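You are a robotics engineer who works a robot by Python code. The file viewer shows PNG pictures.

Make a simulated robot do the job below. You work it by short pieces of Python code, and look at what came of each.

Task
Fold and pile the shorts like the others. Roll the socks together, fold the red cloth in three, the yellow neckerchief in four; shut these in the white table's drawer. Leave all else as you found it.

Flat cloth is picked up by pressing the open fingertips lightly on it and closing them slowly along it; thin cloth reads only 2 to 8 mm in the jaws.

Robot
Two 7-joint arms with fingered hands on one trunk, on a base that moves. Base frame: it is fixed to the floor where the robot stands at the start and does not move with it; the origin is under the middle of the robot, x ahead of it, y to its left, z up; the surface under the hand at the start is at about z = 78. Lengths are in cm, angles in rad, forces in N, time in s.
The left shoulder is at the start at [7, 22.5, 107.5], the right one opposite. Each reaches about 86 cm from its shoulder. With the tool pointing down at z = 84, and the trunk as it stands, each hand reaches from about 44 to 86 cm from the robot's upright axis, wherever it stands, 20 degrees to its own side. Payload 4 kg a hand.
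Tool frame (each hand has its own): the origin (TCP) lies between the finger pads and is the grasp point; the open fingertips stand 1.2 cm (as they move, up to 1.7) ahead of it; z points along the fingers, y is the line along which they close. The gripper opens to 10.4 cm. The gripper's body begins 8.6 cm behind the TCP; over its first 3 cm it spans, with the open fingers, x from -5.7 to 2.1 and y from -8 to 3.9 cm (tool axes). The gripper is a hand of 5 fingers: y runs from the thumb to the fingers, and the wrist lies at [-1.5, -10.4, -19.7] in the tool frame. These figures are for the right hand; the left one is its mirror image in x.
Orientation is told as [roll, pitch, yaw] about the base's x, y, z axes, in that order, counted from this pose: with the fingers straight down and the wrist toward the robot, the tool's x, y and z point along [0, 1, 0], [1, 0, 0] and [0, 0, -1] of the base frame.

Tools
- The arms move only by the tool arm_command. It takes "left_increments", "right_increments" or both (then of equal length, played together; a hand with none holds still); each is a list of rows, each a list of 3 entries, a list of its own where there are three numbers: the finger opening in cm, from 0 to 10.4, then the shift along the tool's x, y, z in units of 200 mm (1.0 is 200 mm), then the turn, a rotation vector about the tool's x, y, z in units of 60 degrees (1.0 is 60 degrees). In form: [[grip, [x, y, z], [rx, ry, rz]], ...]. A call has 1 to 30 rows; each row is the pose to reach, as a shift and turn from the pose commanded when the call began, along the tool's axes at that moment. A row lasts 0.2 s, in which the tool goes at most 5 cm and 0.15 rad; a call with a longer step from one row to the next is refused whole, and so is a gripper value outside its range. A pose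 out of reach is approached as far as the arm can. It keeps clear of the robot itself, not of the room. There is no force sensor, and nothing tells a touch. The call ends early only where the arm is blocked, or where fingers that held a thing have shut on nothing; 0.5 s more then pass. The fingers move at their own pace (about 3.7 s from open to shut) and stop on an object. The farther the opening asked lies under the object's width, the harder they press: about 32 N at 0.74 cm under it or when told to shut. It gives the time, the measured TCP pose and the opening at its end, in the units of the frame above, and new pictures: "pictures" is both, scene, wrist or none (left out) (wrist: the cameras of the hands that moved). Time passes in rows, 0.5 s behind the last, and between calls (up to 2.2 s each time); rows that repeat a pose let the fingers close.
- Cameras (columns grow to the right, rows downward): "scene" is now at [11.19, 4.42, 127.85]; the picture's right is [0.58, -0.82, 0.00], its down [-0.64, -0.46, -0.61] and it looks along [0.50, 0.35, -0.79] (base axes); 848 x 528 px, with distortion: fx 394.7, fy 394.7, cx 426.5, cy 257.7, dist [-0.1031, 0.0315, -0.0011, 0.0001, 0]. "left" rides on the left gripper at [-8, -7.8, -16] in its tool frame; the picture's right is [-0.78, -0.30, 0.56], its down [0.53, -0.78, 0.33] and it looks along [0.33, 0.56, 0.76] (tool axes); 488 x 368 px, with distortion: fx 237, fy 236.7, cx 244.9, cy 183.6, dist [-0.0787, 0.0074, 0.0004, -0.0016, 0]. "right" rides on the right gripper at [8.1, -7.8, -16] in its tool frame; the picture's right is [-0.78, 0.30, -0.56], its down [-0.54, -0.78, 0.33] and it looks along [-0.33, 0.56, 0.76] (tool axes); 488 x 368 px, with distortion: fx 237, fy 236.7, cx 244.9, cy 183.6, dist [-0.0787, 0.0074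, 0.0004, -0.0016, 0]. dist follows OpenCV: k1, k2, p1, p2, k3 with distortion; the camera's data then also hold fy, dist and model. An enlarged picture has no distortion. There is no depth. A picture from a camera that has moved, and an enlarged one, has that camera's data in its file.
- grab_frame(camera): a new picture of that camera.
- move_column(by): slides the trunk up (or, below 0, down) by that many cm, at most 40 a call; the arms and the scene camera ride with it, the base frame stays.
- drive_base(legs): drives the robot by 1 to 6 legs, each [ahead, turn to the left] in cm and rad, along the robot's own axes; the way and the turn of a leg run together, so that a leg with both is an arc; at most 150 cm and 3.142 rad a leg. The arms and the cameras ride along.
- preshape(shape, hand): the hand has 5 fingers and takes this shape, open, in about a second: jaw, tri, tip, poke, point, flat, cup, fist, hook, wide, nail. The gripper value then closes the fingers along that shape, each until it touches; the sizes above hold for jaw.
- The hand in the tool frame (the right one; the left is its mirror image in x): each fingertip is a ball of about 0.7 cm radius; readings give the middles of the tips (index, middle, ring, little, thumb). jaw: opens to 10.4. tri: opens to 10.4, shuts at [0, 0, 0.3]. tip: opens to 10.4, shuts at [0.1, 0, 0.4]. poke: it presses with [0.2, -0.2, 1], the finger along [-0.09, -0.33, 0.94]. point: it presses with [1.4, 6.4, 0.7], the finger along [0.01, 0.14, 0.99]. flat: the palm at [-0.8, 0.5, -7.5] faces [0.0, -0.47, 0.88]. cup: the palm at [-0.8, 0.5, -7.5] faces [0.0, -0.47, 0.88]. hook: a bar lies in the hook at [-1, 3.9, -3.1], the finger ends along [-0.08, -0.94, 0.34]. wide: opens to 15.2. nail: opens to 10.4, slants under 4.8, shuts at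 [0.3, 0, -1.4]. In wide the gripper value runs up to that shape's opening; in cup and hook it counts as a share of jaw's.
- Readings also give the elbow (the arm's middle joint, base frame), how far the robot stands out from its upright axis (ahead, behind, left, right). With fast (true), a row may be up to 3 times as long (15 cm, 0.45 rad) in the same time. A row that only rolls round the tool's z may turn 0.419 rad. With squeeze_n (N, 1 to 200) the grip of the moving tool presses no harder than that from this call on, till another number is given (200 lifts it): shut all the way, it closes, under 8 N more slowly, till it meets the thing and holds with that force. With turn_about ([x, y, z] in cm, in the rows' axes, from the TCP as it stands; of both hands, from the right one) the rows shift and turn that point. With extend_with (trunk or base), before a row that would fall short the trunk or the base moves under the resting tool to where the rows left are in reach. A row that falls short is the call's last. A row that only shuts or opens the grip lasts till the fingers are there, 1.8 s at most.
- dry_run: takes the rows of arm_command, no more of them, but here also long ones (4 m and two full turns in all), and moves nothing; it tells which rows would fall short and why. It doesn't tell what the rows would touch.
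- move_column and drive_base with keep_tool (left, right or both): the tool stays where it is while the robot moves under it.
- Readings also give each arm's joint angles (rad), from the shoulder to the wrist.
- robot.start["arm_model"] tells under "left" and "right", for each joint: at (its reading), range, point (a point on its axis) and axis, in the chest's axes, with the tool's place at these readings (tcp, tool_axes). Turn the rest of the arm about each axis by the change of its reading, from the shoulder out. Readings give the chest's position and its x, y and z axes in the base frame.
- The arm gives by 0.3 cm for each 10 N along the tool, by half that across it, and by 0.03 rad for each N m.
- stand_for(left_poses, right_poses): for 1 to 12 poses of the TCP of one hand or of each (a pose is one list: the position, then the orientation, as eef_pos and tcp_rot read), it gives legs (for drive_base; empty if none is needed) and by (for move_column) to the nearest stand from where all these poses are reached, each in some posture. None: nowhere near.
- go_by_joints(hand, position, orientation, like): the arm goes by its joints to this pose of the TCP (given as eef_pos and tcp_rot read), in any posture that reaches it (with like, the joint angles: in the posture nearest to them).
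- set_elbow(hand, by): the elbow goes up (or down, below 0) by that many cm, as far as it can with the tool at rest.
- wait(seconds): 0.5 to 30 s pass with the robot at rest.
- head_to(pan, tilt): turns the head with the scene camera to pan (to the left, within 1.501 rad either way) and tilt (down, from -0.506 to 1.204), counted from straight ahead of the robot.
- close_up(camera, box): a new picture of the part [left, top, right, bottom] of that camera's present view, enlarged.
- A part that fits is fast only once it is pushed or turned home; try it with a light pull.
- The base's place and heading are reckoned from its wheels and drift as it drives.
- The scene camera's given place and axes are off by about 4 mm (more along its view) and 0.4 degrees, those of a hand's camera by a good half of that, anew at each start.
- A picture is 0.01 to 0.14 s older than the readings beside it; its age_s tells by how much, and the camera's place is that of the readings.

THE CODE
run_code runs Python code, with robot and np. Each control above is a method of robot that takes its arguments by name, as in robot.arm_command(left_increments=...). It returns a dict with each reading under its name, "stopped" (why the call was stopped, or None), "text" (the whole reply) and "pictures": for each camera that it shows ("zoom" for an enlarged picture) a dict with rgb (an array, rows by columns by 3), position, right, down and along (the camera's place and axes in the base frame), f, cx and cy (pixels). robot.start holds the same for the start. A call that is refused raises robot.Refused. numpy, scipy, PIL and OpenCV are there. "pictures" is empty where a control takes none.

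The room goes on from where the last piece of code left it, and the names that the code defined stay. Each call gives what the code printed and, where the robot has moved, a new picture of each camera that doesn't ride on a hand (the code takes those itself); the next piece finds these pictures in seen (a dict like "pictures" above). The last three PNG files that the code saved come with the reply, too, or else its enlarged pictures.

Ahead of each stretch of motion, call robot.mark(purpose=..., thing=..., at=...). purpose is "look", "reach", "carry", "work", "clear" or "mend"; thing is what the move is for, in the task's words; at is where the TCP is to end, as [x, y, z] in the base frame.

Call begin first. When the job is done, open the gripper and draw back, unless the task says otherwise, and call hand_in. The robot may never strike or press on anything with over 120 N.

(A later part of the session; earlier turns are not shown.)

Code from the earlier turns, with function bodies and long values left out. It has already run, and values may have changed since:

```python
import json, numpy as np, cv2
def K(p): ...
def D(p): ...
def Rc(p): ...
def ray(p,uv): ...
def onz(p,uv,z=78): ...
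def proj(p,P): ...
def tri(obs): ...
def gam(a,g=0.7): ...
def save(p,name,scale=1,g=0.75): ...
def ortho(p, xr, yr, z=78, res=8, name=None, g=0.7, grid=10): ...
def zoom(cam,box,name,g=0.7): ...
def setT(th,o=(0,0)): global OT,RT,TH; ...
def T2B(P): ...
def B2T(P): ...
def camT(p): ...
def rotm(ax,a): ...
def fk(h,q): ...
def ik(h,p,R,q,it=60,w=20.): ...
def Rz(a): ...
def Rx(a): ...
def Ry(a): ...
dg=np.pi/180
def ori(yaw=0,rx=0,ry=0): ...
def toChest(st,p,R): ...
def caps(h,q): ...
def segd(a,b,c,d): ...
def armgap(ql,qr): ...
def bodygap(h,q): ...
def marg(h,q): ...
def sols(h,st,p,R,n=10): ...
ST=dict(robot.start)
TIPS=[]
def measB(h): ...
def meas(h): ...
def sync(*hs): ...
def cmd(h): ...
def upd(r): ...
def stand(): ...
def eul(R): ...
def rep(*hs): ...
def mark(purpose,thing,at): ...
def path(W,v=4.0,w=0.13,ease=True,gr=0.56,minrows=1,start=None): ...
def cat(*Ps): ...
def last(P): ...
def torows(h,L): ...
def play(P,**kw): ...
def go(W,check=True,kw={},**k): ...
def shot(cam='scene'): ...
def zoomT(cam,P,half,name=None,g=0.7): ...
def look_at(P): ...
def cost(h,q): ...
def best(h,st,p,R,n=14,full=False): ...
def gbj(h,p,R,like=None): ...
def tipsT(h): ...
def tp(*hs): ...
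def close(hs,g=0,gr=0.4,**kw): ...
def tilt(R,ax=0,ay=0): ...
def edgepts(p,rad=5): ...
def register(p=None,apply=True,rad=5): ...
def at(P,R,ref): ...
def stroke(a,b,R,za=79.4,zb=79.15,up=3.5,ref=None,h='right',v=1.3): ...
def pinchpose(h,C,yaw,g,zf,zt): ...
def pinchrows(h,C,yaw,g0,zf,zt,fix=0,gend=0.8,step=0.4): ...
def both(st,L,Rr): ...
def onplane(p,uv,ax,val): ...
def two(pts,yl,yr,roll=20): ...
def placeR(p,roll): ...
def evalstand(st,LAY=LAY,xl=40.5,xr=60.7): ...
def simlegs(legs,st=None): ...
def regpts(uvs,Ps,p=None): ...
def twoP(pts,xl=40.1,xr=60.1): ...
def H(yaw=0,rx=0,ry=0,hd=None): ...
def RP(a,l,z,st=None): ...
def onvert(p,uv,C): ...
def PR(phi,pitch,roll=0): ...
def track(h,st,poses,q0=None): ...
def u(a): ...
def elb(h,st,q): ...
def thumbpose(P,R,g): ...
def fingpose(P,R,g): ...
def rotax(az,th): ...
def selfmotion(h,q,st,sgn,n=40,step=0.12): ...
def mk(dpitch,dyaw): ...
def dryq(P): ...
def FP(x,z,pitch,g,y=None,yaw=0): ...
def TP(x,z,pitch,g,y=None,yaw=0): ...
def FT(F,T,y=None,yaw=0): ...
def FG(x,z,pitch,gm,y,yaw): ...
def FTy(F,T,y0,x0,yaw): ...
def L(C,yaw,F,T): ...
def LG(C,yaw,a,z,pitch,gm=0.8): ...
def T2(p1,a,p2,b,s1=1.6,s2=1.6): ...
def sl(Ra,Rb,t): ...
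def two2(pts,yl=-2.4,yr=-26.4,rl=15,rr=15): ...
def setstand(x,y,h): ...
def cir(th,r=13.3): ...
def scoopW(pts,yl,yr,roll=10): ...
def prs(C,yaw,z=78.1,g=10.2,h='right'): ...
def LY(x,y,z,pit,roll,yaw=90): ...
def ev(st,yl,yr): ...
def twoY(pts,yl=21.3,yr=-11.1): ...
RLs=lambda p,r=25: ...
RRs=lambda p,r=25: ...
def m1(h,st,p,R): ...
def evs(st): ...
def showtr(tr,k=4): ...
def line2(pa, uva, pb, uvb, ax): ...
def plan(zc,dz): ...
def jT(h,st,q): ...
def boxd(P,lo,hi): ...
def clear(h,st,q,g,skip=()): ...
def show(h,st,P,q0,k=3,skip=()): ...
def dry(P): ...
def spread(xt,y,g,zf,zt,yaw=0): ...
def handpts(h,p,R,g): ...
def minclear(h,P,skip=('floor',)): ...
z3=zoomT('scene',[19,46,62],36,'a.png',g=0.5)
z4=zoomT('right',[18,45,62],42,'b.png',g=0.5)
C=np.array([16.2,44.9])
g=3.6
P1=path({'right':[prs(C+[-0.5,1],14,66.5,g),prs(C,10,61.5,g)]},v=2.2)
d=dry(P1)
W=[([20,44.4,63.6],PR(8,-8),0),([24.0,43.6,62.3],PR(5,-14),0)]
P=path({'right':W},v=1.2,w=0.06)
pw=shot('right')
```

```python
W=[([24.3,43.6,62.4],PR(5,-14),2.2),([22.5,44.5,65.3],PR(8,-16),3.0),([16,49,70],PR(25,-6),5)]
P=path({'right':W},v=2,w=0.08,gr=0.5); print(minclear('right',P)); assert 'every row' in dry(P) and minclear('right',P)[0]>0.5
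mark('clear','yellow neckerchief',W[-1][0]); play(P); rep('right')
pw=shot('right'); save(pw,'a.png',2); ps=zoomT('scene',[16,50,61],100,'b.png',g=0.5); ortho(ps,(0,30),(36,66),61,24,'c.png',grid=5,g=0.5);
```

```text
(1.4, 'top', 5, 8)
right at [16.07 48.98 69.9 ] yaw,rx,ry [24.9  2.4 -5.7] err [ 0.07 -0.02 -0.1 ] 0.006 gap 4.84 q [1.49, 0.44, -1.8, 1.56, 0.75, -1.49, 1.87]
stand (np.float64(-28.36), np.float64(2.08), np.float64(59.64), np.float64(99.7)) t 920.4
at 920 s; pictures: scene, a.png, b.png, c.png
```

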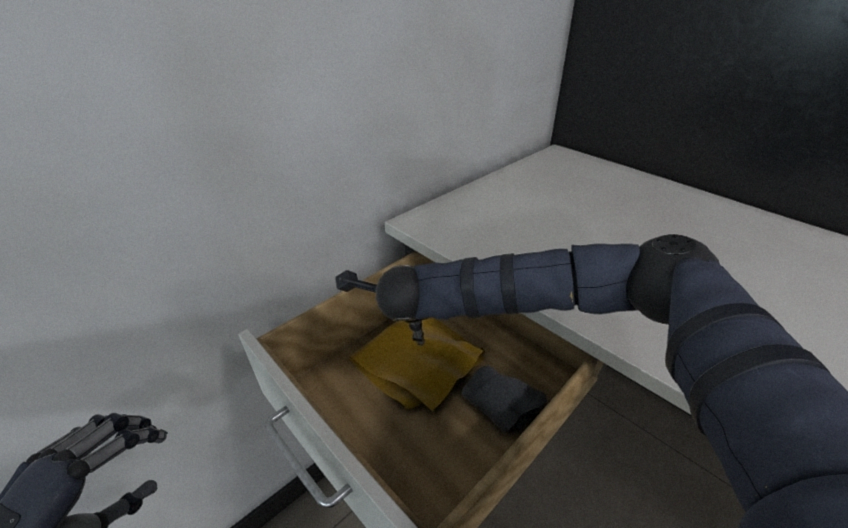

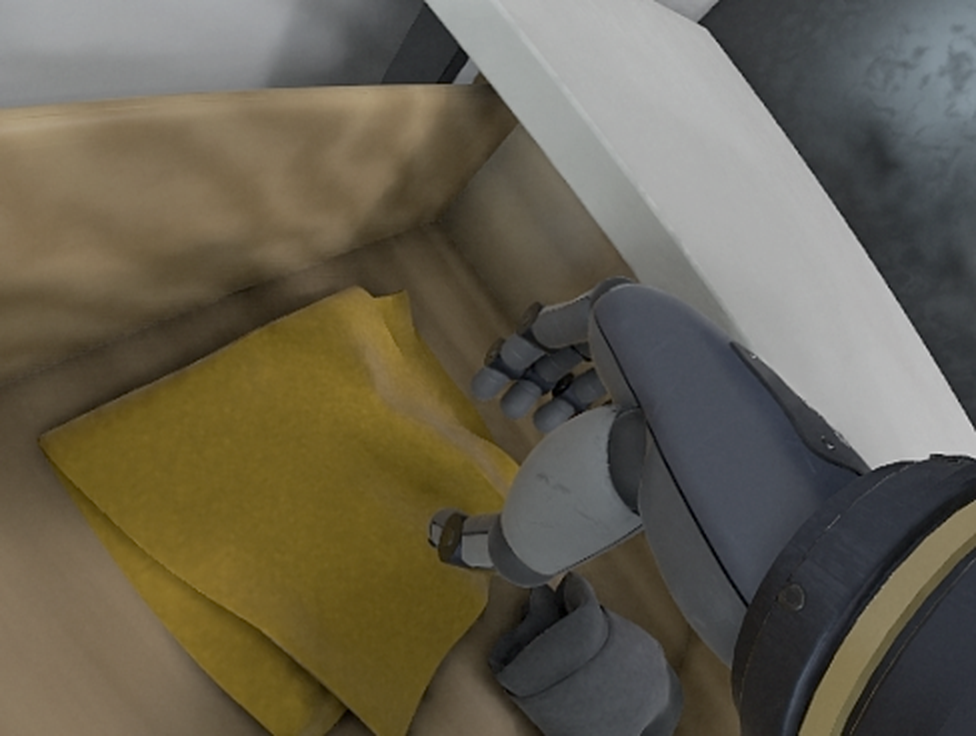

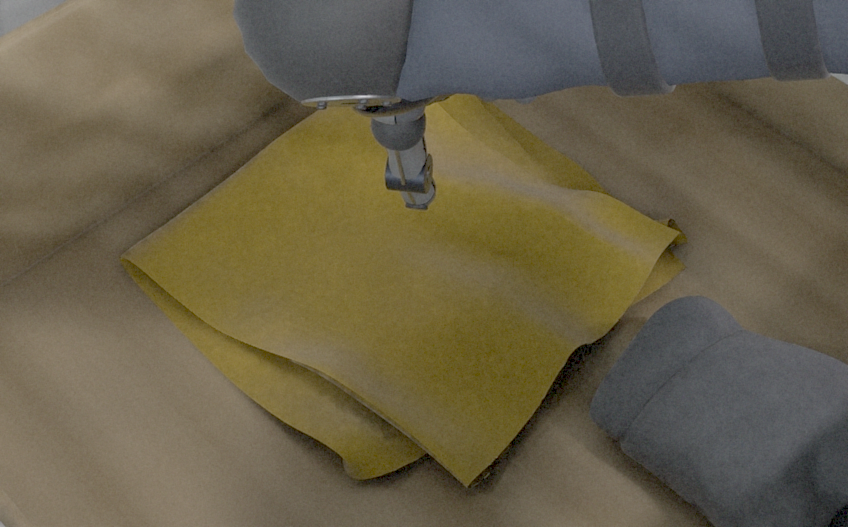

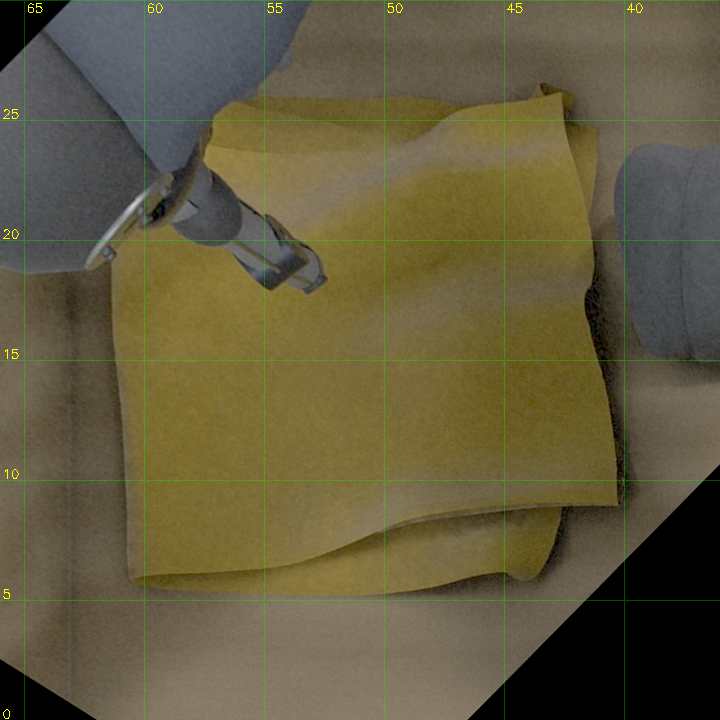

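```python
print(set((t[0],t[1]) for t in TIPS))
g=8.0
A0=np.array([17.3,51.3]); A1=np.array([22.3,52.5])
W1=[prs(A0,4,64.5,g),prs(A0,2,60.05,g)]
W2=[prs(A1,3,60.05,g)]
W3=[prs(A1+[-0.5,0],3,62.2,g),([18.5,51.5,66.5],PR(8,-6),6.5),([13,46,76],PR(25,-15),6),([11,34,88],PR(45,-35),6)]
P1=path({'right':W1},v=2.2);P2=path({'right':W2},v=0.9,w=0.05,start=last(P1));P3=path({'right':W3},v=3,start=last(P2))
P=cat(P1,P2,P3); print([len(p['right']) for p in (P1,P2,P3)],minclear('right',P)); d=dry(P); print(d[:300])
st=stand(); q=np.array(ST['right_joint angles']); qe=show('right',st,P3['right'],ik('right',*toChest(st,*P2['right'][-1][:2]),q)[0],4,skip=('floor',))
```

```text
{('right', 'flat'), ('left', 'jaw'), ('right', 'jaw')}
[10, 8, 16] (1.3, 'top', 19, 8)
right hand would fall short: row 30 (row 30: joint 4 at its end (1 is at the shoulder); short by 1.0 cm and 0.035 rad; the last pose is in reach with the trunk moved by -10.0 cm; with extend_with the robot looks for a place from which the rows are in reach)
right fingertips at the last pose, as now 
0 [22. 52. 62.] [1.33, 0.22, -1.75, 0.92, 0.86, -1.4, 1.88] e 0.0 elb [15. 21. 92.] body 29.8 ('top', 17, 2.1)
4 [18. 51. 67.] [1.42, 0.29, -1.79, 1.26, 0.79, -1.56, 1.99] e 0.0 elb [17. 20. 95.] body 31.1 ('top', 6, 3.0)
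8 [13. 46. 76.] [1.6, 0.45, -1.83, 1.82, 0.71, -1.72, 2.02] e 0.0 elb [ 21.  17. 100.] body 27.3 ('top', 6, 7.8)
12 [11. 39. 84.] [1.77, 0.64, -1.89, 2.31, 0.55, -1.84, 2.0] e 0.0 elb [ 24.  11. 105.] body 17.3 ('top', 2, 12.4)
14 [11. 35. 87.] [1.84, 0.72, -1.91, 2.48, 0.47, -1.89, 1.97] e 0.7 elb [ 25.   8. 106.] body 14.1 ('wR', 4, 14.5)
15 [11. 34. 88.] [1.83, 0.72, -1.88, 2.48, 0.48, -1.91, 1.94] e 1.7 elb [ 25.   8. 106.] body 14.0 ('wR', 4, 14.9)
at 920 s; pictures: scene
```

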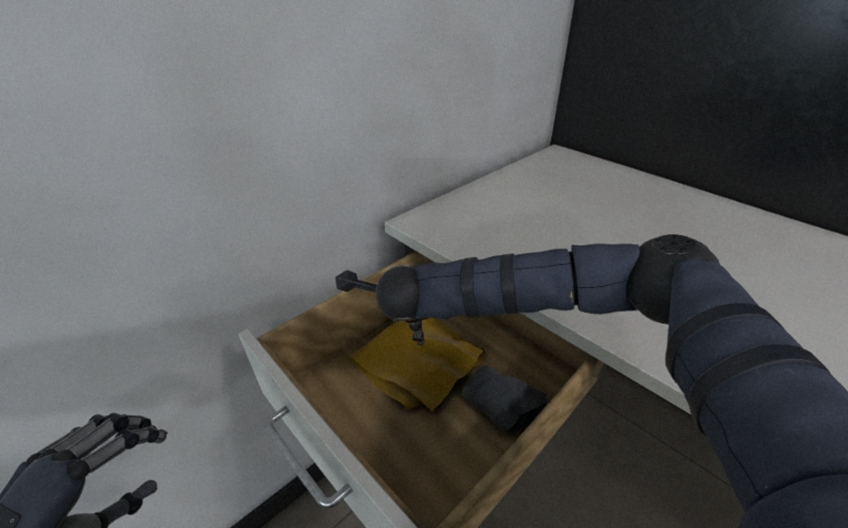

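```python
W3=[prs(A1+[-0.5,0],3,62.2,g),([18.5,51.5,66.5],PR(10,-6),7),([14,48,74],PR(45,-25),6)]
P3=path({'right':W3},v=3,start=last(P2)); P=cat(P1,P2,P3); d=dry(P); print(d[:60],minclear('right',P)); assert 'every row' in d and minclear('right',P)[0]>0.5
mark('carry','yellow neckerchief',W2[-1][0]); play(cat(P1,P2)); rep('right'); mark('clear','yellow neckerchief',W3[-1][0]); play(P3)
pw=shot('right'); save(pw,'a.png',2); ps=zoomT('scene',[20,50,61],100,'b.png',g=0.5)
st=stand(); q=np.array(ST['right_joint angles'])
for hd in (15,22):
    s2=(st[0],st[1],hd,st[3]+14); _,t,R=jT('right',s2,q); print('heading',hd,t.round(0),eul(R))
    W=[([24,-12,85],PR(0,-50),6),([17,-25,78],PR(0,-75),6),([24,-25.5,77],PR(0,-80),4),([26,-25,83],PR(0,-70),0),([30,-22,95],PR(8,-45),0),([28,-12,108],PR(25,-15),0),([20,4,109],PR(45,-5),0)]
    P=path({'right':W},start={'right':(t,R,6)}); qe=show('right',s2,P['right'],q,5)
```

```text
every row is in reach
right fingertips at the last pose, as  (1.2, 'top', 19, 8)
right at [22.33 52.47 60.99] yaw,rx,ry [ 3.1 -0.4 -0.5] err [ 0.03 -0.03 -0.09] 0.007 gap 8.07 q [1.31, 0.21, -1.73, 0.88, 0.84, -1.39, 1.86]
stand (np.float64(-28.37), np.float64(2.08), np.float64(59.64), np.float64(99.64)) t 924.5
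heading 15 [34.  5. 88.] [  0.3  -0.3 -24.9]
0 [33.  4. 88.] [1.58, 0.57, -2.0, 1.95, 0.31, -1.48, 1.96] e 0.0 elb [ 16. -26. 113.] body 25.8 ('top', 4, 7.3)
5 [ 25. -11.  85.] [1.43, 0.88, -2.42, 2.29, -0.51, -1.85, 2.22] e 0.0 elb [ 12. -36. 109.] body 17.0 ('top', 4, 5.0)
10 [ 17. -25.  78.] [0.43, 1.11, -1.86, 1.79, -1.42, -1.98, 2.42] e 0.0 elb [ -2. -44.  98.] body 18.7 ('top', 1, 7.7)
15 [ 25. -25.  77.] [0.51, 1.04, -1.79, 1.57, -1.34, -1.88, 2.54] e 0.0 elb [ -0. -42.  97.] body 25.6 ('top', 1, 0.9)
20 [ 26. -25.  81.] [0.59, 1.19, -1.78, 1.83, -1.28, -1.73, 2.44] e 0.0 elb [ -1. -45. 102.] body 25.8 ('top', 4, 1.5)
25 [ 30. -22.  94.] [0.99, 1.63, -1.53, 2.32, -0.54, -0.91, 2.0] e 0.0 elb [ -7. -50. 114.] body 28.8 ('top', 4, 15.0)
30 [ 28. -12. 108.] [1.37, 1.33, -0.97, 2.21, 1.18, -1.23, 0.74] e 0.0 elb [  2. -46. 113.] body 27.7 ('top', 4, 28.7)
35 [ 21.   3. 109.] [1.53, 0.84, -1.02, 2.16, 1.32, -1.5, 0.77] e 0.0 elb [ 13. -35. 114.] body 20.3 ('top', 1, 30.2)
36 [ 20.   4. 109.] [1.54, 0.81, -1.03, 2.15, 1.31, -1.5, 0.78] e 0.0 elb [ 13. -33. 114.] body 19.6 ('top', 1, 30.3)
heading 22 [33. 12. 88.] [  6.7   2.7 -24.7]
0 [33. 11. 88.] [1.59, 0.57, -2.0, 1.95, 0.33, -1.48, 1.96] e 0.0 elb [ 19. -21. 113.] body 26.0 ('top', 4, 7.3)
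5 [27. -6. 86.] [1.49, 0.93, -2.33, 2.33, -0.31, -1.8, 2.16] e 0.0 elb [ 15. -32. 111.] body 18.1 ('top', 4, 5.2)
10 [ 18. -23.  80.] [0.29, 1.22, -1.73, 1.96, -1.35, -1.98, 2.37] e 0.0 elb [  1. -43. 101.] body 18.2 ('top', 1, 7.3)
15 [ 24. -25.  77.] [0.1, 1.1, -1.37, 1.59, -1.44, -1.88, 2.55] e 0.0 elb [ -1. -42.  97.] body 25.2 ('top', 1, 1.4)
20 [ 25. -25.  80.] [0.12, 1.22, -1.35, 1.76, -1.37, -1.79, 2.49] e 0.0 elb [ -0. -43. 101.] body 25.8 ('top', 4, 0.3)
25 [ 29. -23.  90.] [0.26, 1.67, -1.23, 2.26, -0.96, -1.34, 2.38] e 0.0 elb [ -1. -47. 115.] body 27.9 ('top', 4, 10.7)
30 [ 29. -15. 106.] [0.15, 2.48, -0.4, 2.34, 0.37, -0.26, 2.03] e 0.0 elb [ -7. -36. 139.] body 26.2 ('top', 4, 27.1)
35 [ 22.   0. 109.] [-0.08, 2.53, 0.23, 2.25, 1.92, -0.4, 0.69] e 0.0 elb [ -3. -32. 141.] body 21.8 ('top', 1, 30.0)
37 [ 20.   4. 109.] [-0.17, 2.54, 0.4, 2.25, 1.88, -0.45, 0.76] e 0.0 elb [ -1. -31. 141.] body 19.7 ('top', 1, 30.3)
at 927 s; pictures: scene, a.png, b.png
```

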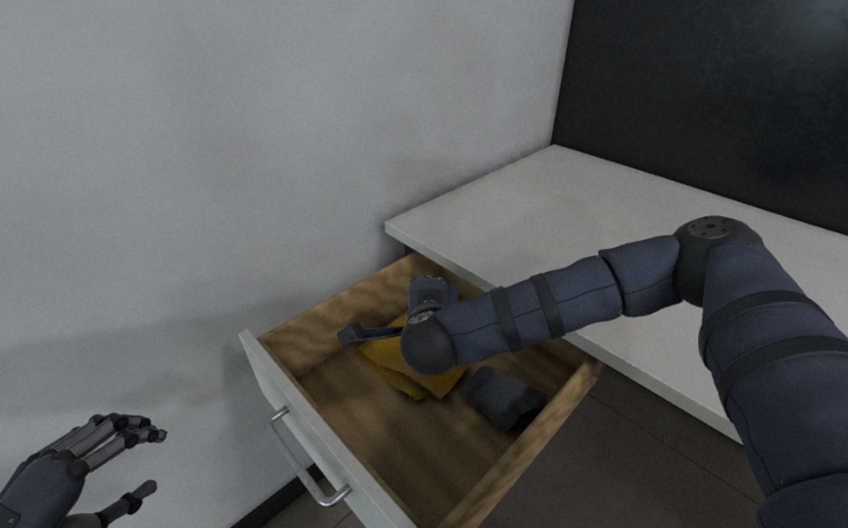

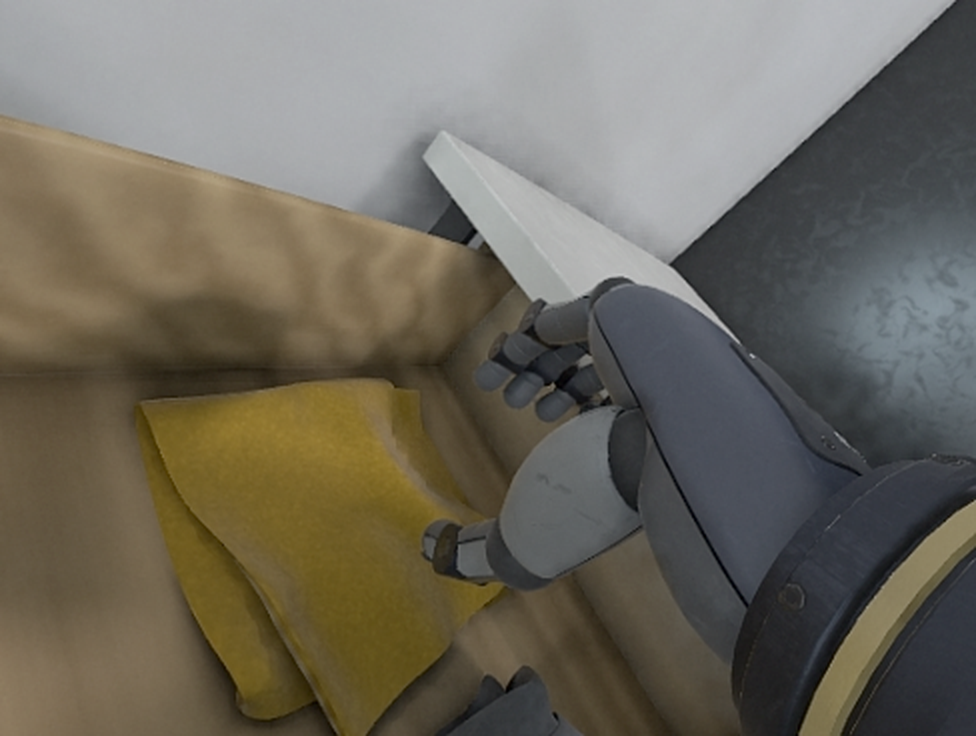

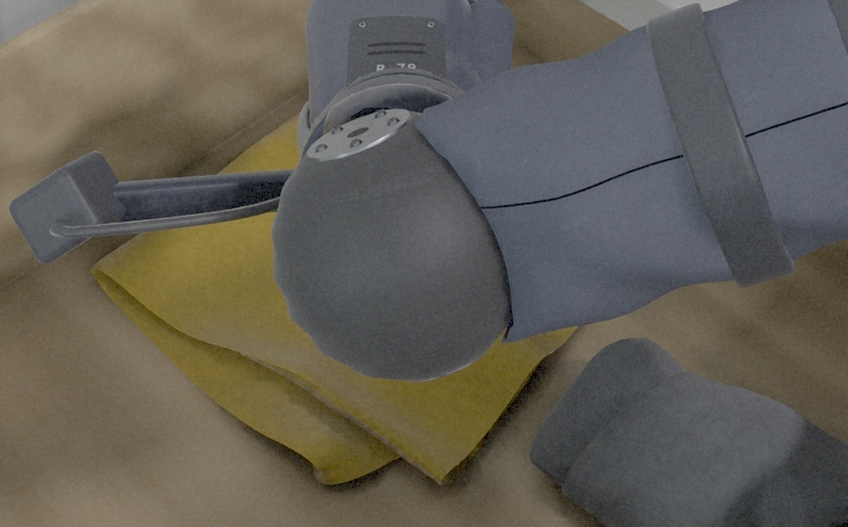

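```python
mark('reach','red cloth',[24.3,-25.5,77.5])
upd(robot.move_column(by=14)); sync()
r=upd(robot.drive_base(legs=[[0,-45*dg]])); sync()
raw=robot.grab_frame(camera='scene')['pictures']['scene']; register(camT(raw),rad=3.5,apply=False); rep()
ps=zoomT('scene',[32,-26,78],130,'a.png'); ortho(camT(raw),(10,70),(-50,10),78,12,'b.png',grid=10);
```

```text
reg dX,dY,deg [-0.25  0.86] -1.34 {'near': (0, 9.0), 'far': (69, 0.03), 'right': (10, -0.15), 'left': (45, 0.04)}
left at [ 4.33 34.78 93.9 ] yaw,rx,ry [ -7.6 -17.2 -50. ] err [0. 0. 0.] 0.0 gap 4.56 q [-0.24, 1.78, -0.65, 2.41, 1.59, 0.8, -0.38]
right at [33.98  5.42 87.93] yaw,rx,ry [  0.6  -0.1 -24.8] err [0. 0. 0.] 0.0 gap 6.01 q [1.58, 0.54, -1.98, 1.9, 0.35, -1.46, 1.94]
stand (np.float64(-28.35), np.float64(2.12), np.float64(15.42), np.float64(113.91)) t 931.8
at 932 s; pictures: scene, a.png, b.png
```

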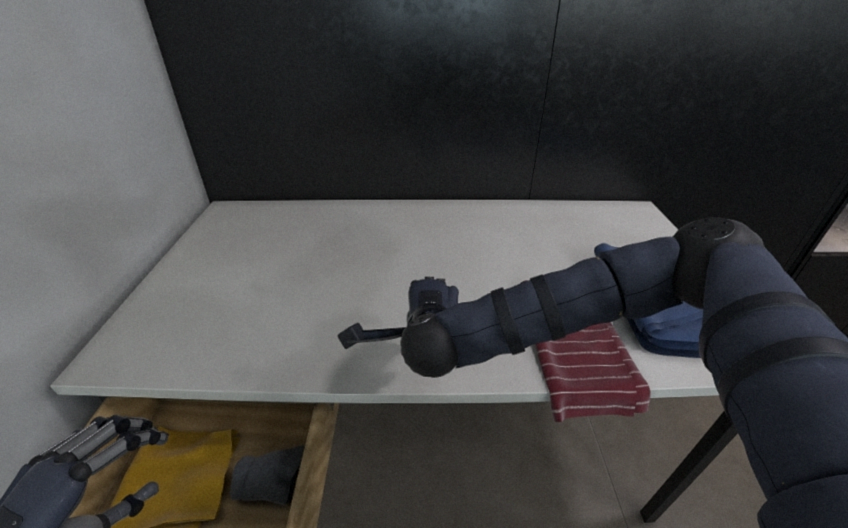

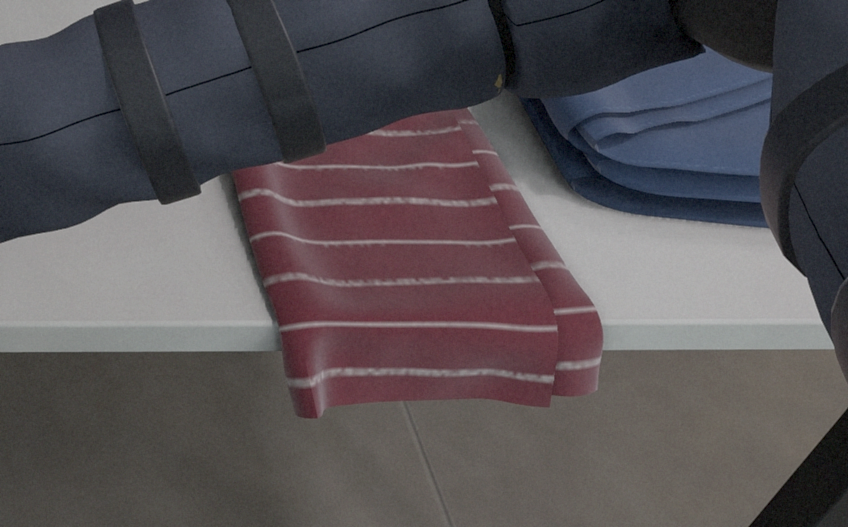

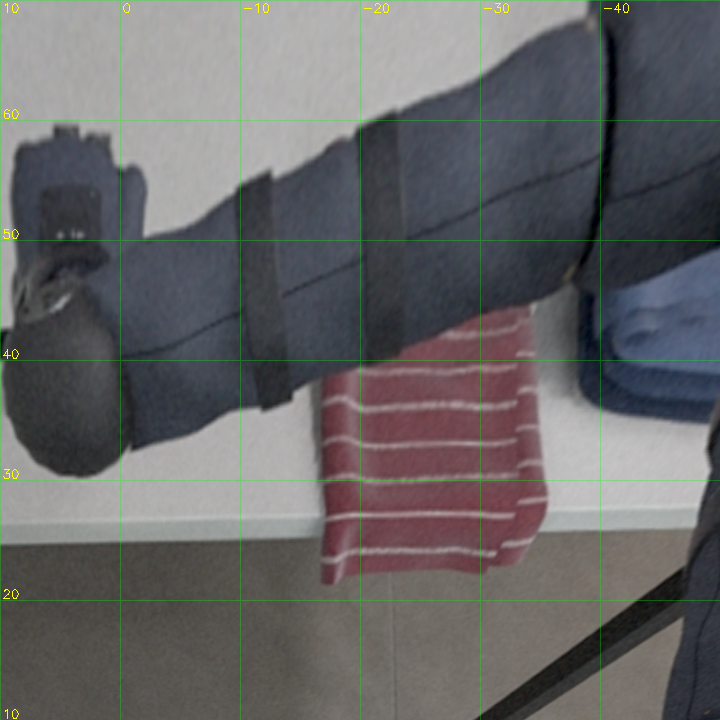

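```python
register(camT(raw),rad=3.5); register(camT(raw),rad=2,apply=False); sync()
st=stand(); q=np.array(ST['right_joint angles']); print(st)
W=[([25,-10,86],PR(0,-48),6),([17.5,-21,80],PR(0,-68),6),([16.5,-25.5,76],PR(0,-80),6)]
P=path({'right':W},v=3.5,w=0.11); d=dry(P); print(d[:300],minclear('right',P)); show('right',st,P['right'],q,4)
assert 'every row' in d
mark('reach','red cloth',[24.3,-25.5,77.5]); play(P); rep('right')
pw=shot('right'); save(pw,'a.png',2); zw=zoomT('right',[24,-25.5,76],110,'b.png'); ps=zoomT('scene',[34,-26,78],130,'c.png')
```

```text
reg dX,dY,deg [-0.25  0.86] -1.34 {'near': (0, 9.0), 'far': (69, 0.03), 'right': (10, -0.15), 'left': (45, 0.04)}
reg dX,dY,deg [-0.04  0.05] -0.02 {'near': (40, 0.0), 'far': (69, -0.01), 'right': (11, -0.15), 'left': (45, 0.06)}
(np.float64(-28.61), np.float64(2.98), np.float64(14.08), np.float64(113.91))
every row is in reach
right fingertips at the last pose, as now bent (base frame): [[38.0, -4.9, 79.6], [38.5, -6.5, 79.5], [38.5, -8.1, 79.7], [37.9, -10.0, 80.1], [36.8, -5.8, 72.2]] (5.3, 'top', 5, 4)
0 [33.  4. 88.] [1.58, 0.57, -2.0, 1.94, 0.31, -1.48, 1.96] e 0.0 elb [ 16. -26. 113.] body 25.9 ('top', 4, 7.3)
4 [27. -6. 87.] [1.5, 0.81, -2.27, 2.25, -0.25, -1.72, 2.15] e 0.0 elb [ 12. -33. 111.] body 18.9 ('top', 4, 5.5)
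8 [ 20. -16.  83.] [1.19, 0.99, -2.48, 2.19, -0.94, -1.98, 2.27] e 0.0 elb [  7. -39. 105.] body 16.5 ('top', 4, 7.2)
12 [ 17. -25.  77.] [0.36, 1.06, -1.78, 1.68, -1.45, -1.98, 2.46] e 0.0 elb [ -4. -43.  97.] body 19.1 ('top', 1, 8.0)
13 [ 17. -26.  76.] [0.29, 1.04, -1.7, 1.61, -1.49, -1.98, 2.5] e 0.0 elb [ -5. -43.  96.] body 19.6 ('top', 1, 8.0)
right at [ 16.49 -25.54  75.94] yaw,rx,ry [  0.1   0.3 -79.9] err [-0.01 -0.04 -0.06] 0.005 gap 6.04 q [0.27, 1.04, -1.68, 1.61, -1.5, -1.97, 2.5]
stand (np.float64(-28.6), np.float64(2.92), np.float64(14.1), np.float64(113.89)) t 934.9
at 935 s; pictures: scene, a.png, b.png, c.png
```

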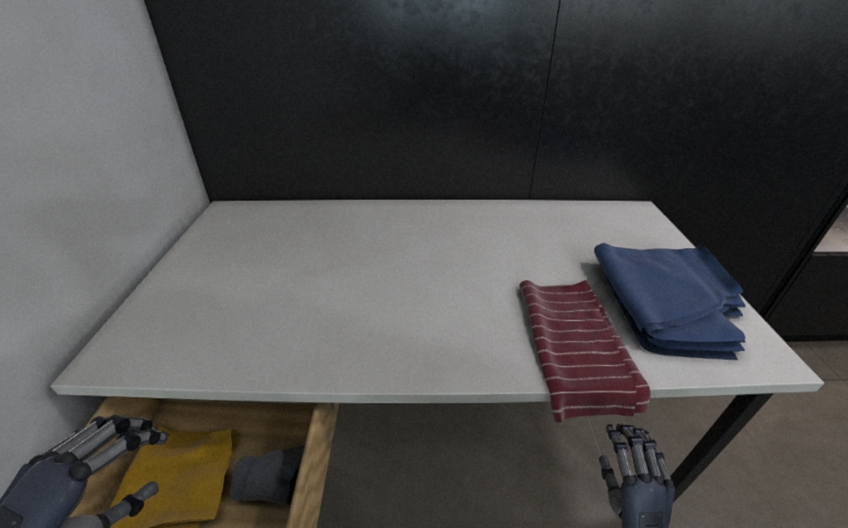

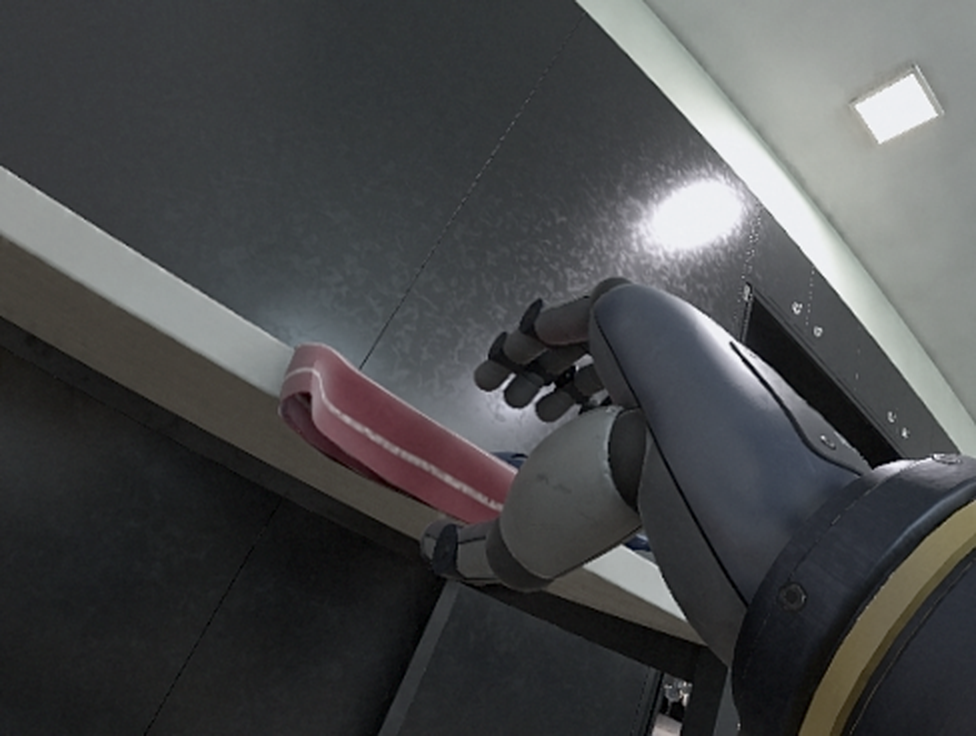

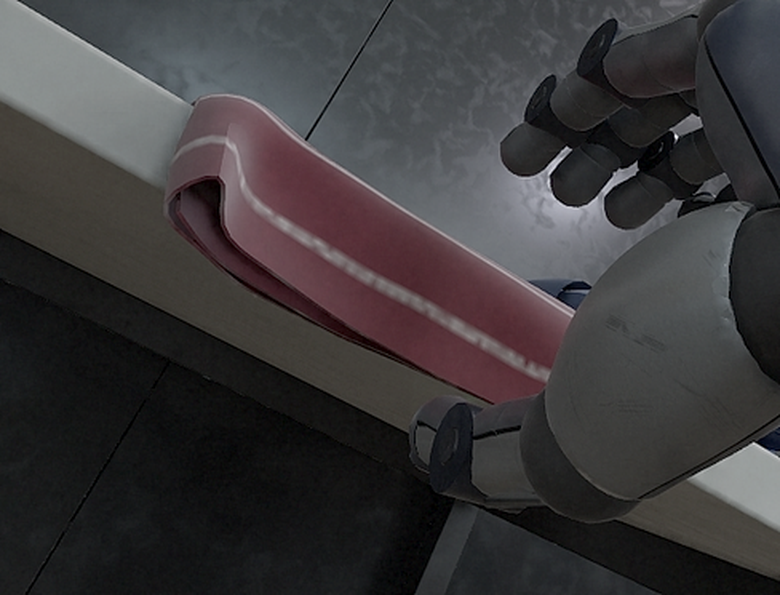

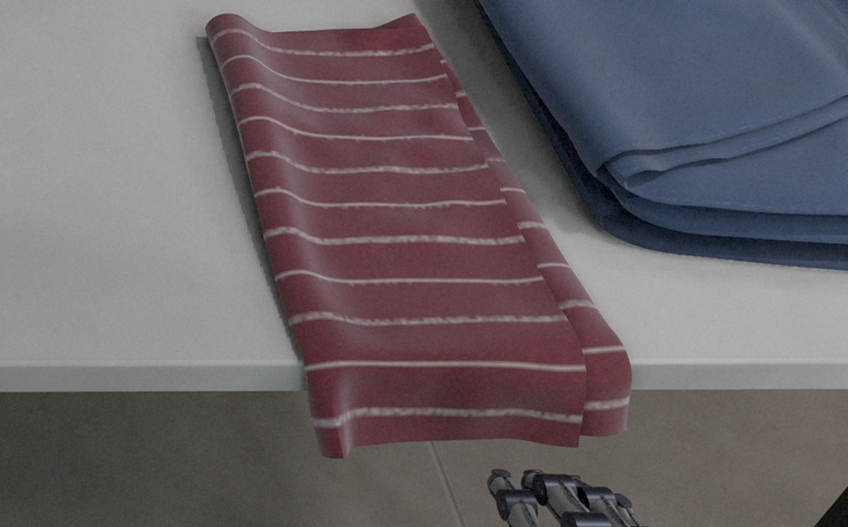

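```python
poly=np.array([(322,455),(343,458),(345,452),(352,447),(380,444),(430,441),(500,438),(540,442),(578,447)],float)
dense=np.vstack([a+(b-a)*t for a,b in zip(poly,poly[1:]) for t in np.linspace(0,1,25)])
for uv in [(219,177),(232,243),(300,296),(370,338),(430,372),(494,403)]:
    r=[(tri([(ps,d_),(zw,np.array(uv)/1.6)])) for d_ in dense]; k=int(np.argmin([max(e) for X,e in r])); print(uv,r[k][0].round(2),r[k][1],dense[k].round(0))
for uv in [(230,274),(310,322),(380,353)]: print('under layers',[onplane(zw,np.array(uv)/1.6,0,x)[0].tolist() for x in (24.5,25.5)])
for uv in [(10,3),(185,102)]: print('top edge',onplane(zw,np.array(uv)/1.6,0,26.1))
for uv in [(10,108),(160,186)]: print('bot edge',onplane(zw,np.array(uv)/1.6,0,26.1))
for uv in [(20,366),(290,360),(650,360)]: print('edge scene',onz(ps,uv,78).round(1))
for uv in [(304,369),(631,348),(586,369)]: print('sides',onz(ps,uv,79).round(1))
```

```text
(219, 177) [ 21.83 -18.8   75.82] [0.01, 0.01] [340. 458.]
(232, 243) [ 23.17 -20.17  74.68] [0.01, 0.01] [354. 447.]
(300, 296) [ 23.59 -22.66  74.34] [0.01, 0.01] [395. 443.]
(370, 338) [ 23.79 -25.25  74.26] [0.0, 0.0] [439. 441.]
(430, 372) [ 23.92 -27.6   74.23] [0.02, 0.02] [480. 439.]
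(494, 403) [ 23.77 -30.03  74.3 ] [0.0, 0.0] [523. 440.]
under layers [[24.5, -20.72, 74.07], [25.5, -20.84, 74.19]]
under layers [[24.5, -23.52, 73.93], [25.5, -23.76, 74.04]]
under layers [[24.5, -25.99, 74.09], [25.5, -26.32, 74.21]]
top edge [[ 26.1  -11.4   78.11]]
top edge [[ 26.1  -16.92  78.25]]
bot edge [[ 26.1  -13.15  75.46]]
bot edge [[ 26.1  -17.73  75.59]]
edge scene [26.1 -1.5 78. ]
edge scene [ 26.5 -16.8  78. ]
edge scene [ 26.4 -37.2  78. ]
sides [ 25.2 -17.1  79. ]
sides [ 26.5 -35.8  79. ]
sides [ 25.1 -32.7  79. ]
at 935 s; pictures: none, as the robot has not moved
```

```python
y0=-26.0
pts=[(21.0,72.8,-90,6.6),(25.9,72.8,-95,6.6),(25.9,73.7,-97,6.3),(25.05,74.8,-97,5.8),(24.5,76.1,-95,5.0),(24.3,77.3,-90,3.8)]
W=[thumbpose([x,y0,z],PR(0,p_),g_) for x,z,p_,g_ in pts]
P1=path({'right':W[:2]},v=1.6,w=0.08); P2=path({'right':W[2:]},v=0.7,w=0.05,gr=0.35,start=last(P1))
P=cat(P1,P2); d=dry(P); print(d[:300],minclear('right',P),len(P['right']))
assert 'every row' in d
mark('reach','red cloth',W[-1][0]); play(P); rep('right'); print(tipsT('right').round(1))
zw=zoomT('right',[24,-25.5,77],90,'a.png'); ps=zoomT('scene',[28,-26,78],80,'b.png')
```

```text
every row is in reach
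right fingertips at the last pose, as now bent (base frame): [[44.7, -3.5, 83.6], [45.2, -5.1, 83.6], [45.3, -6.7, 83.7], [44.5, -8.6, 83.9], [44.8, -4.1, 76.1]] (0.2, 'top', 10, 4) 19
right at [ 23.97 -25.96  79.96] yaw,rx,ry [ -0.   -0.2 -90.1] err [-0.03  0.04  0.01] 0.003 gap 3.9 q [0.12, 0.99, -1.19, 1.48, -1.67, -1.76, 2.57]
stand (np.float64(-28.6), np.float64(2.93), np.float64(14.1), np.float64(113.91)) t 939.0
[[ 24.3 -25.4  82.6]
 [ 24.4 -27.1  82.6]
 [ 23.9 -28.6  82.5]
 [ 22.7 -30.1  82.9]
 [ 24.4 -26.   77.3]]
at 939 s; pictures: scene, a.png, b.png
```

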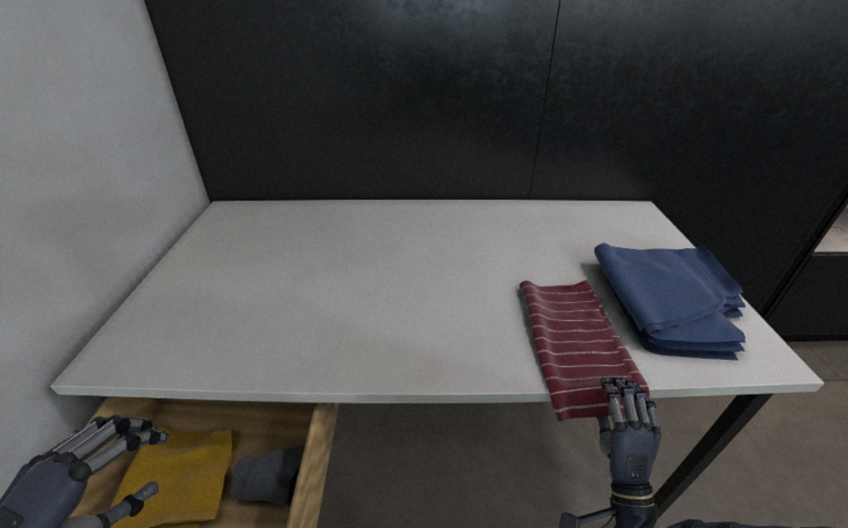

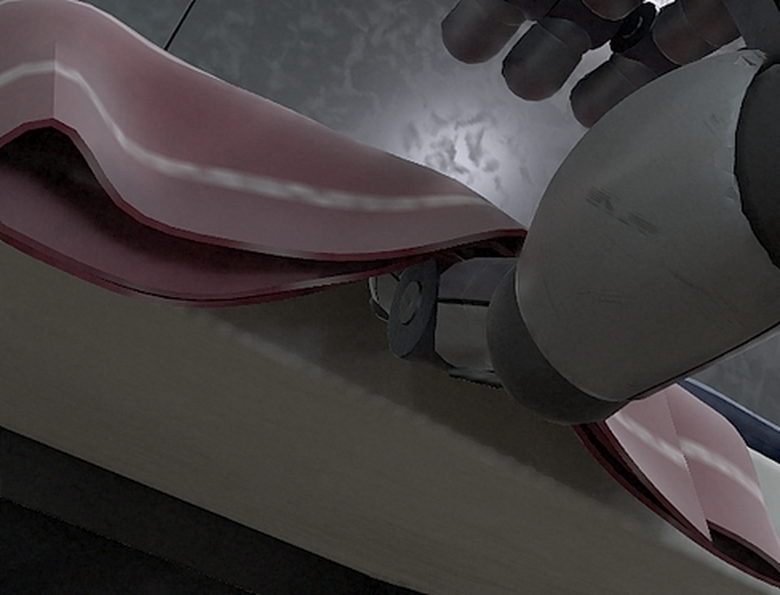

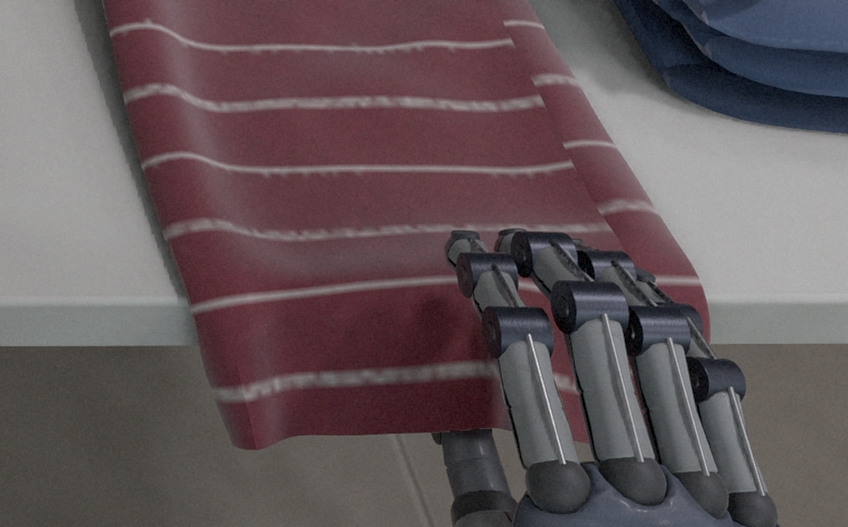

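```python
W=[thumbpose([24.3,y0,77.6],PR(0,-86),1.6),thumbpose([24.3,y0,77.7],PR(0,-82),0)]
P=path({'right':W},v=1,gr=0.42,ease=False); P={'right':P['right']+[P['right'][-1]]*3}; assert 'every row' in dry(P)
play(P); rep('right'); zw=zoomT('right',[24,-25.5,78],90,'a.png')
st=stand(); q=np.array(ST['right_joint angles'])
WL=[([26,-25.8,83],PR(0,-72),0),([32,-24.5,95],PR(3,-48),0),([34,-20,106],PR(12,-22),0),([27,-8,111],PR(32,-5),0),([13.5,6,110],PR(51,2),0)]
PL=path({'right':WL},v=2.8,w=0.085); print(len(PL['right']),dry(PL)[:300]); qe=show('right',st,PL['right'],q,5)
for hd in (50,55):
    s2=(st[0],st[1],hd,100); _,t,R=jT('right',s2,qe); print(hd,t.round(0),eul(R))
    P2=path({'right':[([2,31,92],PR(92,2),0),([2,36,85],PR(92,4),0),([2,48,72],PR(92,7),0),([2,57.5,62.6],PR(90,8),0)]},start={'right':(t,R,0)},v=3)
    show('right',s2,P2['right'],qe,4)
```

```text
right at [ 24.13 -26.01  78.56] yaw,rx,ry [  0.   -0.2 -82. ] err [ 0.02 -0.01  0.08] 0.003 gap 0.47 q [0.1, 1.03, -1.19, 1.56, -1.59, -1.66, 2.54]
stand (np.float64(-28.63), np.float64(2.94), np.float64(14.1), np.float64(113.92)) t 942.1
27 every row is in reach
right fingertips at the last pose, as now bent (base frame): [[25.7, 24.5, 109.8], [26.9, 23.8, 109.5], [28.3, 23.0, 109.9], [29.7, 22.4, 111.2], [25.4, 22.9, 109.9]]
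0 [ 24. -26.  79.] [0.1, 1.07, -1.19, 1.61, -1.56, -1.64, 2.52] e 0.0 elb [ -7. -44.  97.] body 26.4 ('top', 4, 0.9)
5 [ 30. -25.  90.] [0.25, 1.48, -1.04, 2.15, -0.95, -1.18, 2.25] e 0.0 elb [ -6. -48. 110.] body 29.8 ('top', 9, 10.6)
10 [ 33. -23. 101.] [0.51, 1.63, -0.6, 2.22, 0.36, -0.75, 1.36] e 0.0 elb [ -7. -49. 115.] body 33.7 ('top', 4, 22.1)
15 [ 32. -16. 109.] [1.03, 1.13, -0.49, 2.03, 1.1, -1.46, 0.55] e 0.0 elb [  4. -42. 108.] body 33.2 ('top', 4, 29.8)
20 [ 24.  -4. 111.] [1.29, 0.82, -0.62, 2.06, 1.28, -1.78, 0.57] e 0.0 elb [ 12. -34. 109.] body 24.6 ('top', 25, 28.7)
25 [ 14.   5. 110.] [1.38, 0.55, -0.74, 2.17, 1.35, -1.87, 0.77] e 0.0 elb [ 15. -26. 110.] body 15.5 ('top', 25, 28.2)
26 [ 13.   6. 110.] [1.39, 0.53, -0.74, 2.18, 1.35, -1.87, 0.79] e 0.0 elb [ 15. -25. 110.] body 14.8 ('top', 25, 28.2)
50 [ 4. 30. 96.] [86.9 -2.   0.1]
0 [ 3. 30. 95.] [1.36, 0.53, -0.75, 2.2, 1.34, -1.86, 0.77] e 0.0 elb [24.  6. 95.] body 14.4 ('top', 25, 12.1)
4 [ 2. 35. 86.] [1.19, 0.48, -0.93, 2.13, 1.1, -1.69, 0.65] e 0.0 elb [22.  7. 90.] body 17.6 ('top', 25, 7.3)
8 [ 2. 43. 77.] [1.11, 0.34, -1.08, 1.83, 0.92, -1.5, 0.53] e 0.0 elb [19. 10. 87.] body 24.5 ('top', 25, 5.9)
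12 [ 2. 51. 69.] [1.07, 0.14, -1.17, 1.39, 0.83, -1.28, 0.38] e 0.0 elb [14. 15. 85.] body 26.3 ('wL', 6, 7.1)
16 [ 2. 58. 63.] [1.08, -0.09, -1.2, 0.9, 0.82, -1.07, 0.23] e 0.0 elb [ 8. 19. 85.] body 22.4 ('wL', 7, 0.6)
55 [ 1. 33. 96.] [91.9 -2.  -0.1]
0 [ 1. 32. 95.] [1.36, 0.56, -0.74, 2.22, 1.35, -1.87, 0.79] e 0.0 elb [23. 10. 95.] body 14.5 ('top', 25, 12.1)
4 [ 2. 35. 86.] [1.16, 0.58, -0.87, 2.21, 1.12, -1.72, 0.7] e 0.0 elb [23.  8. 90.] body 17.5 ('top', 25, 6.7)
8 [ 2. 43. 77.] [1.07, 0.45, -1.04, 1.91, 0.91, -1.53, 0.56] e 0.0 elb [20. 11. 86.] body 24.5 ('top', 25, 4.8)
12 [ 2. 51. 69.] [1.03, 0.25, -1.13, 1.49, 0.81, -1.31, 0.42] e 0.0 elb [15. 15. 84.] body 27.6 ('top', 25, 6.9)
16 [ 2. 58. 63.] [1.04, 0.05, -1.16, 1.05, 0.79, -1.11, 0.3] e 0.0 elb [10. 20. 84.] body 24.5 ('wL', 7, 0.6)
at 943 s; pictures: scene, a.png
```

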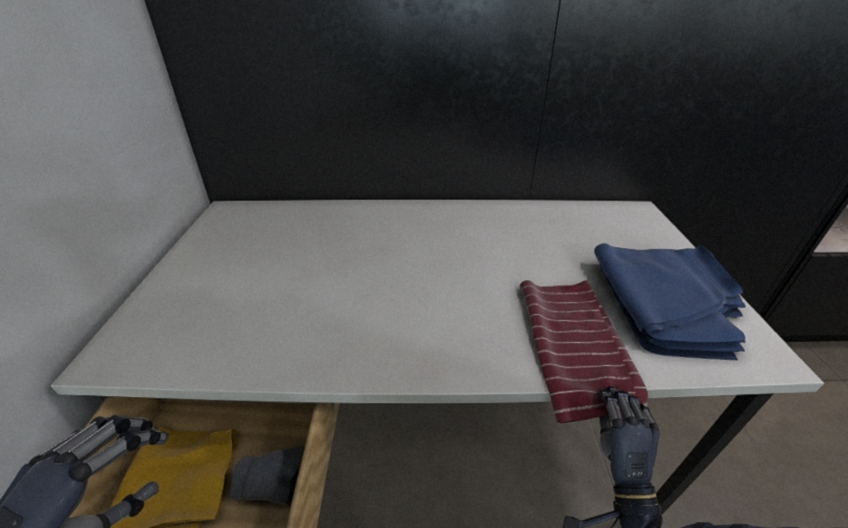

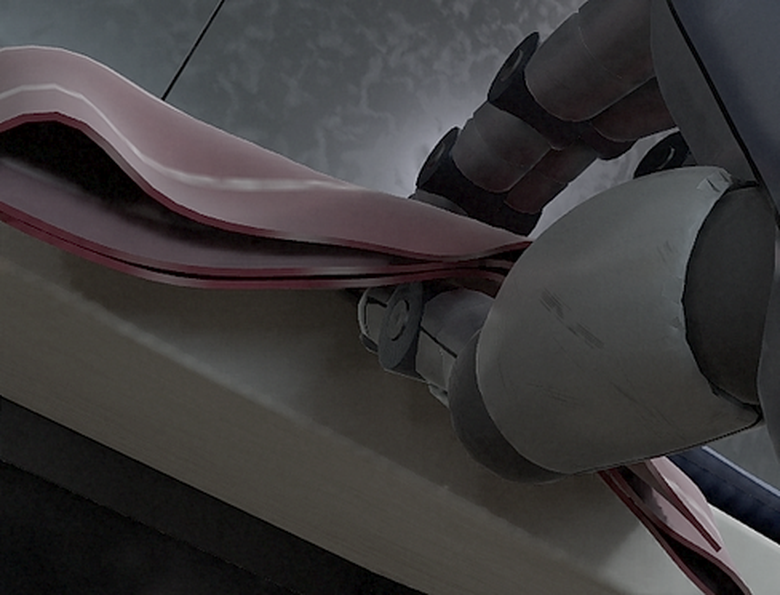

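```python
WL=[([26,-25.6,83],PR(0,-72),0),([32,-24,95],PR(3,-46),0),([35,-19,106],PR(12,-18),0),([29,-8,111],PR(32,-2),0),([15,7,110],PR(53,3),0)]
PL=path({'right':WL},v=2.5,w=0.075); d=dry(PL); print(len(PL['right']),d[:100]); assert 'every row' in d
mark('carry','red cloth',[2,57,62.6]); play(PL); rep('right')
pw=shot('right'); save(pw,'a.png',2); ps=zoomT('scene',[14,6,96],200,'b.png'); pl=shot('left'); save(pl,'c.png',2)
```

```text
32 every row is in reach
right fingertips at the last pose, as now bent (base frame): [[26.9, 25.9, 109
right at [ 14.95   6.95 110.01] yaw,rx,ry [52.7 -2.3  1.9] err [-0.05 -0.05  0.01] 0.006 gap 0.0 q [1.5, 0.59, -0.9, 2.11, 1.41, -1.73, 0.74]
stand (np.float64(-28.61), np.float64(2.94), np.float64(14.1), np.float64(113.94)) t 950.1
at 951 s; pictures: scene, a.png, b.png, c.png
```

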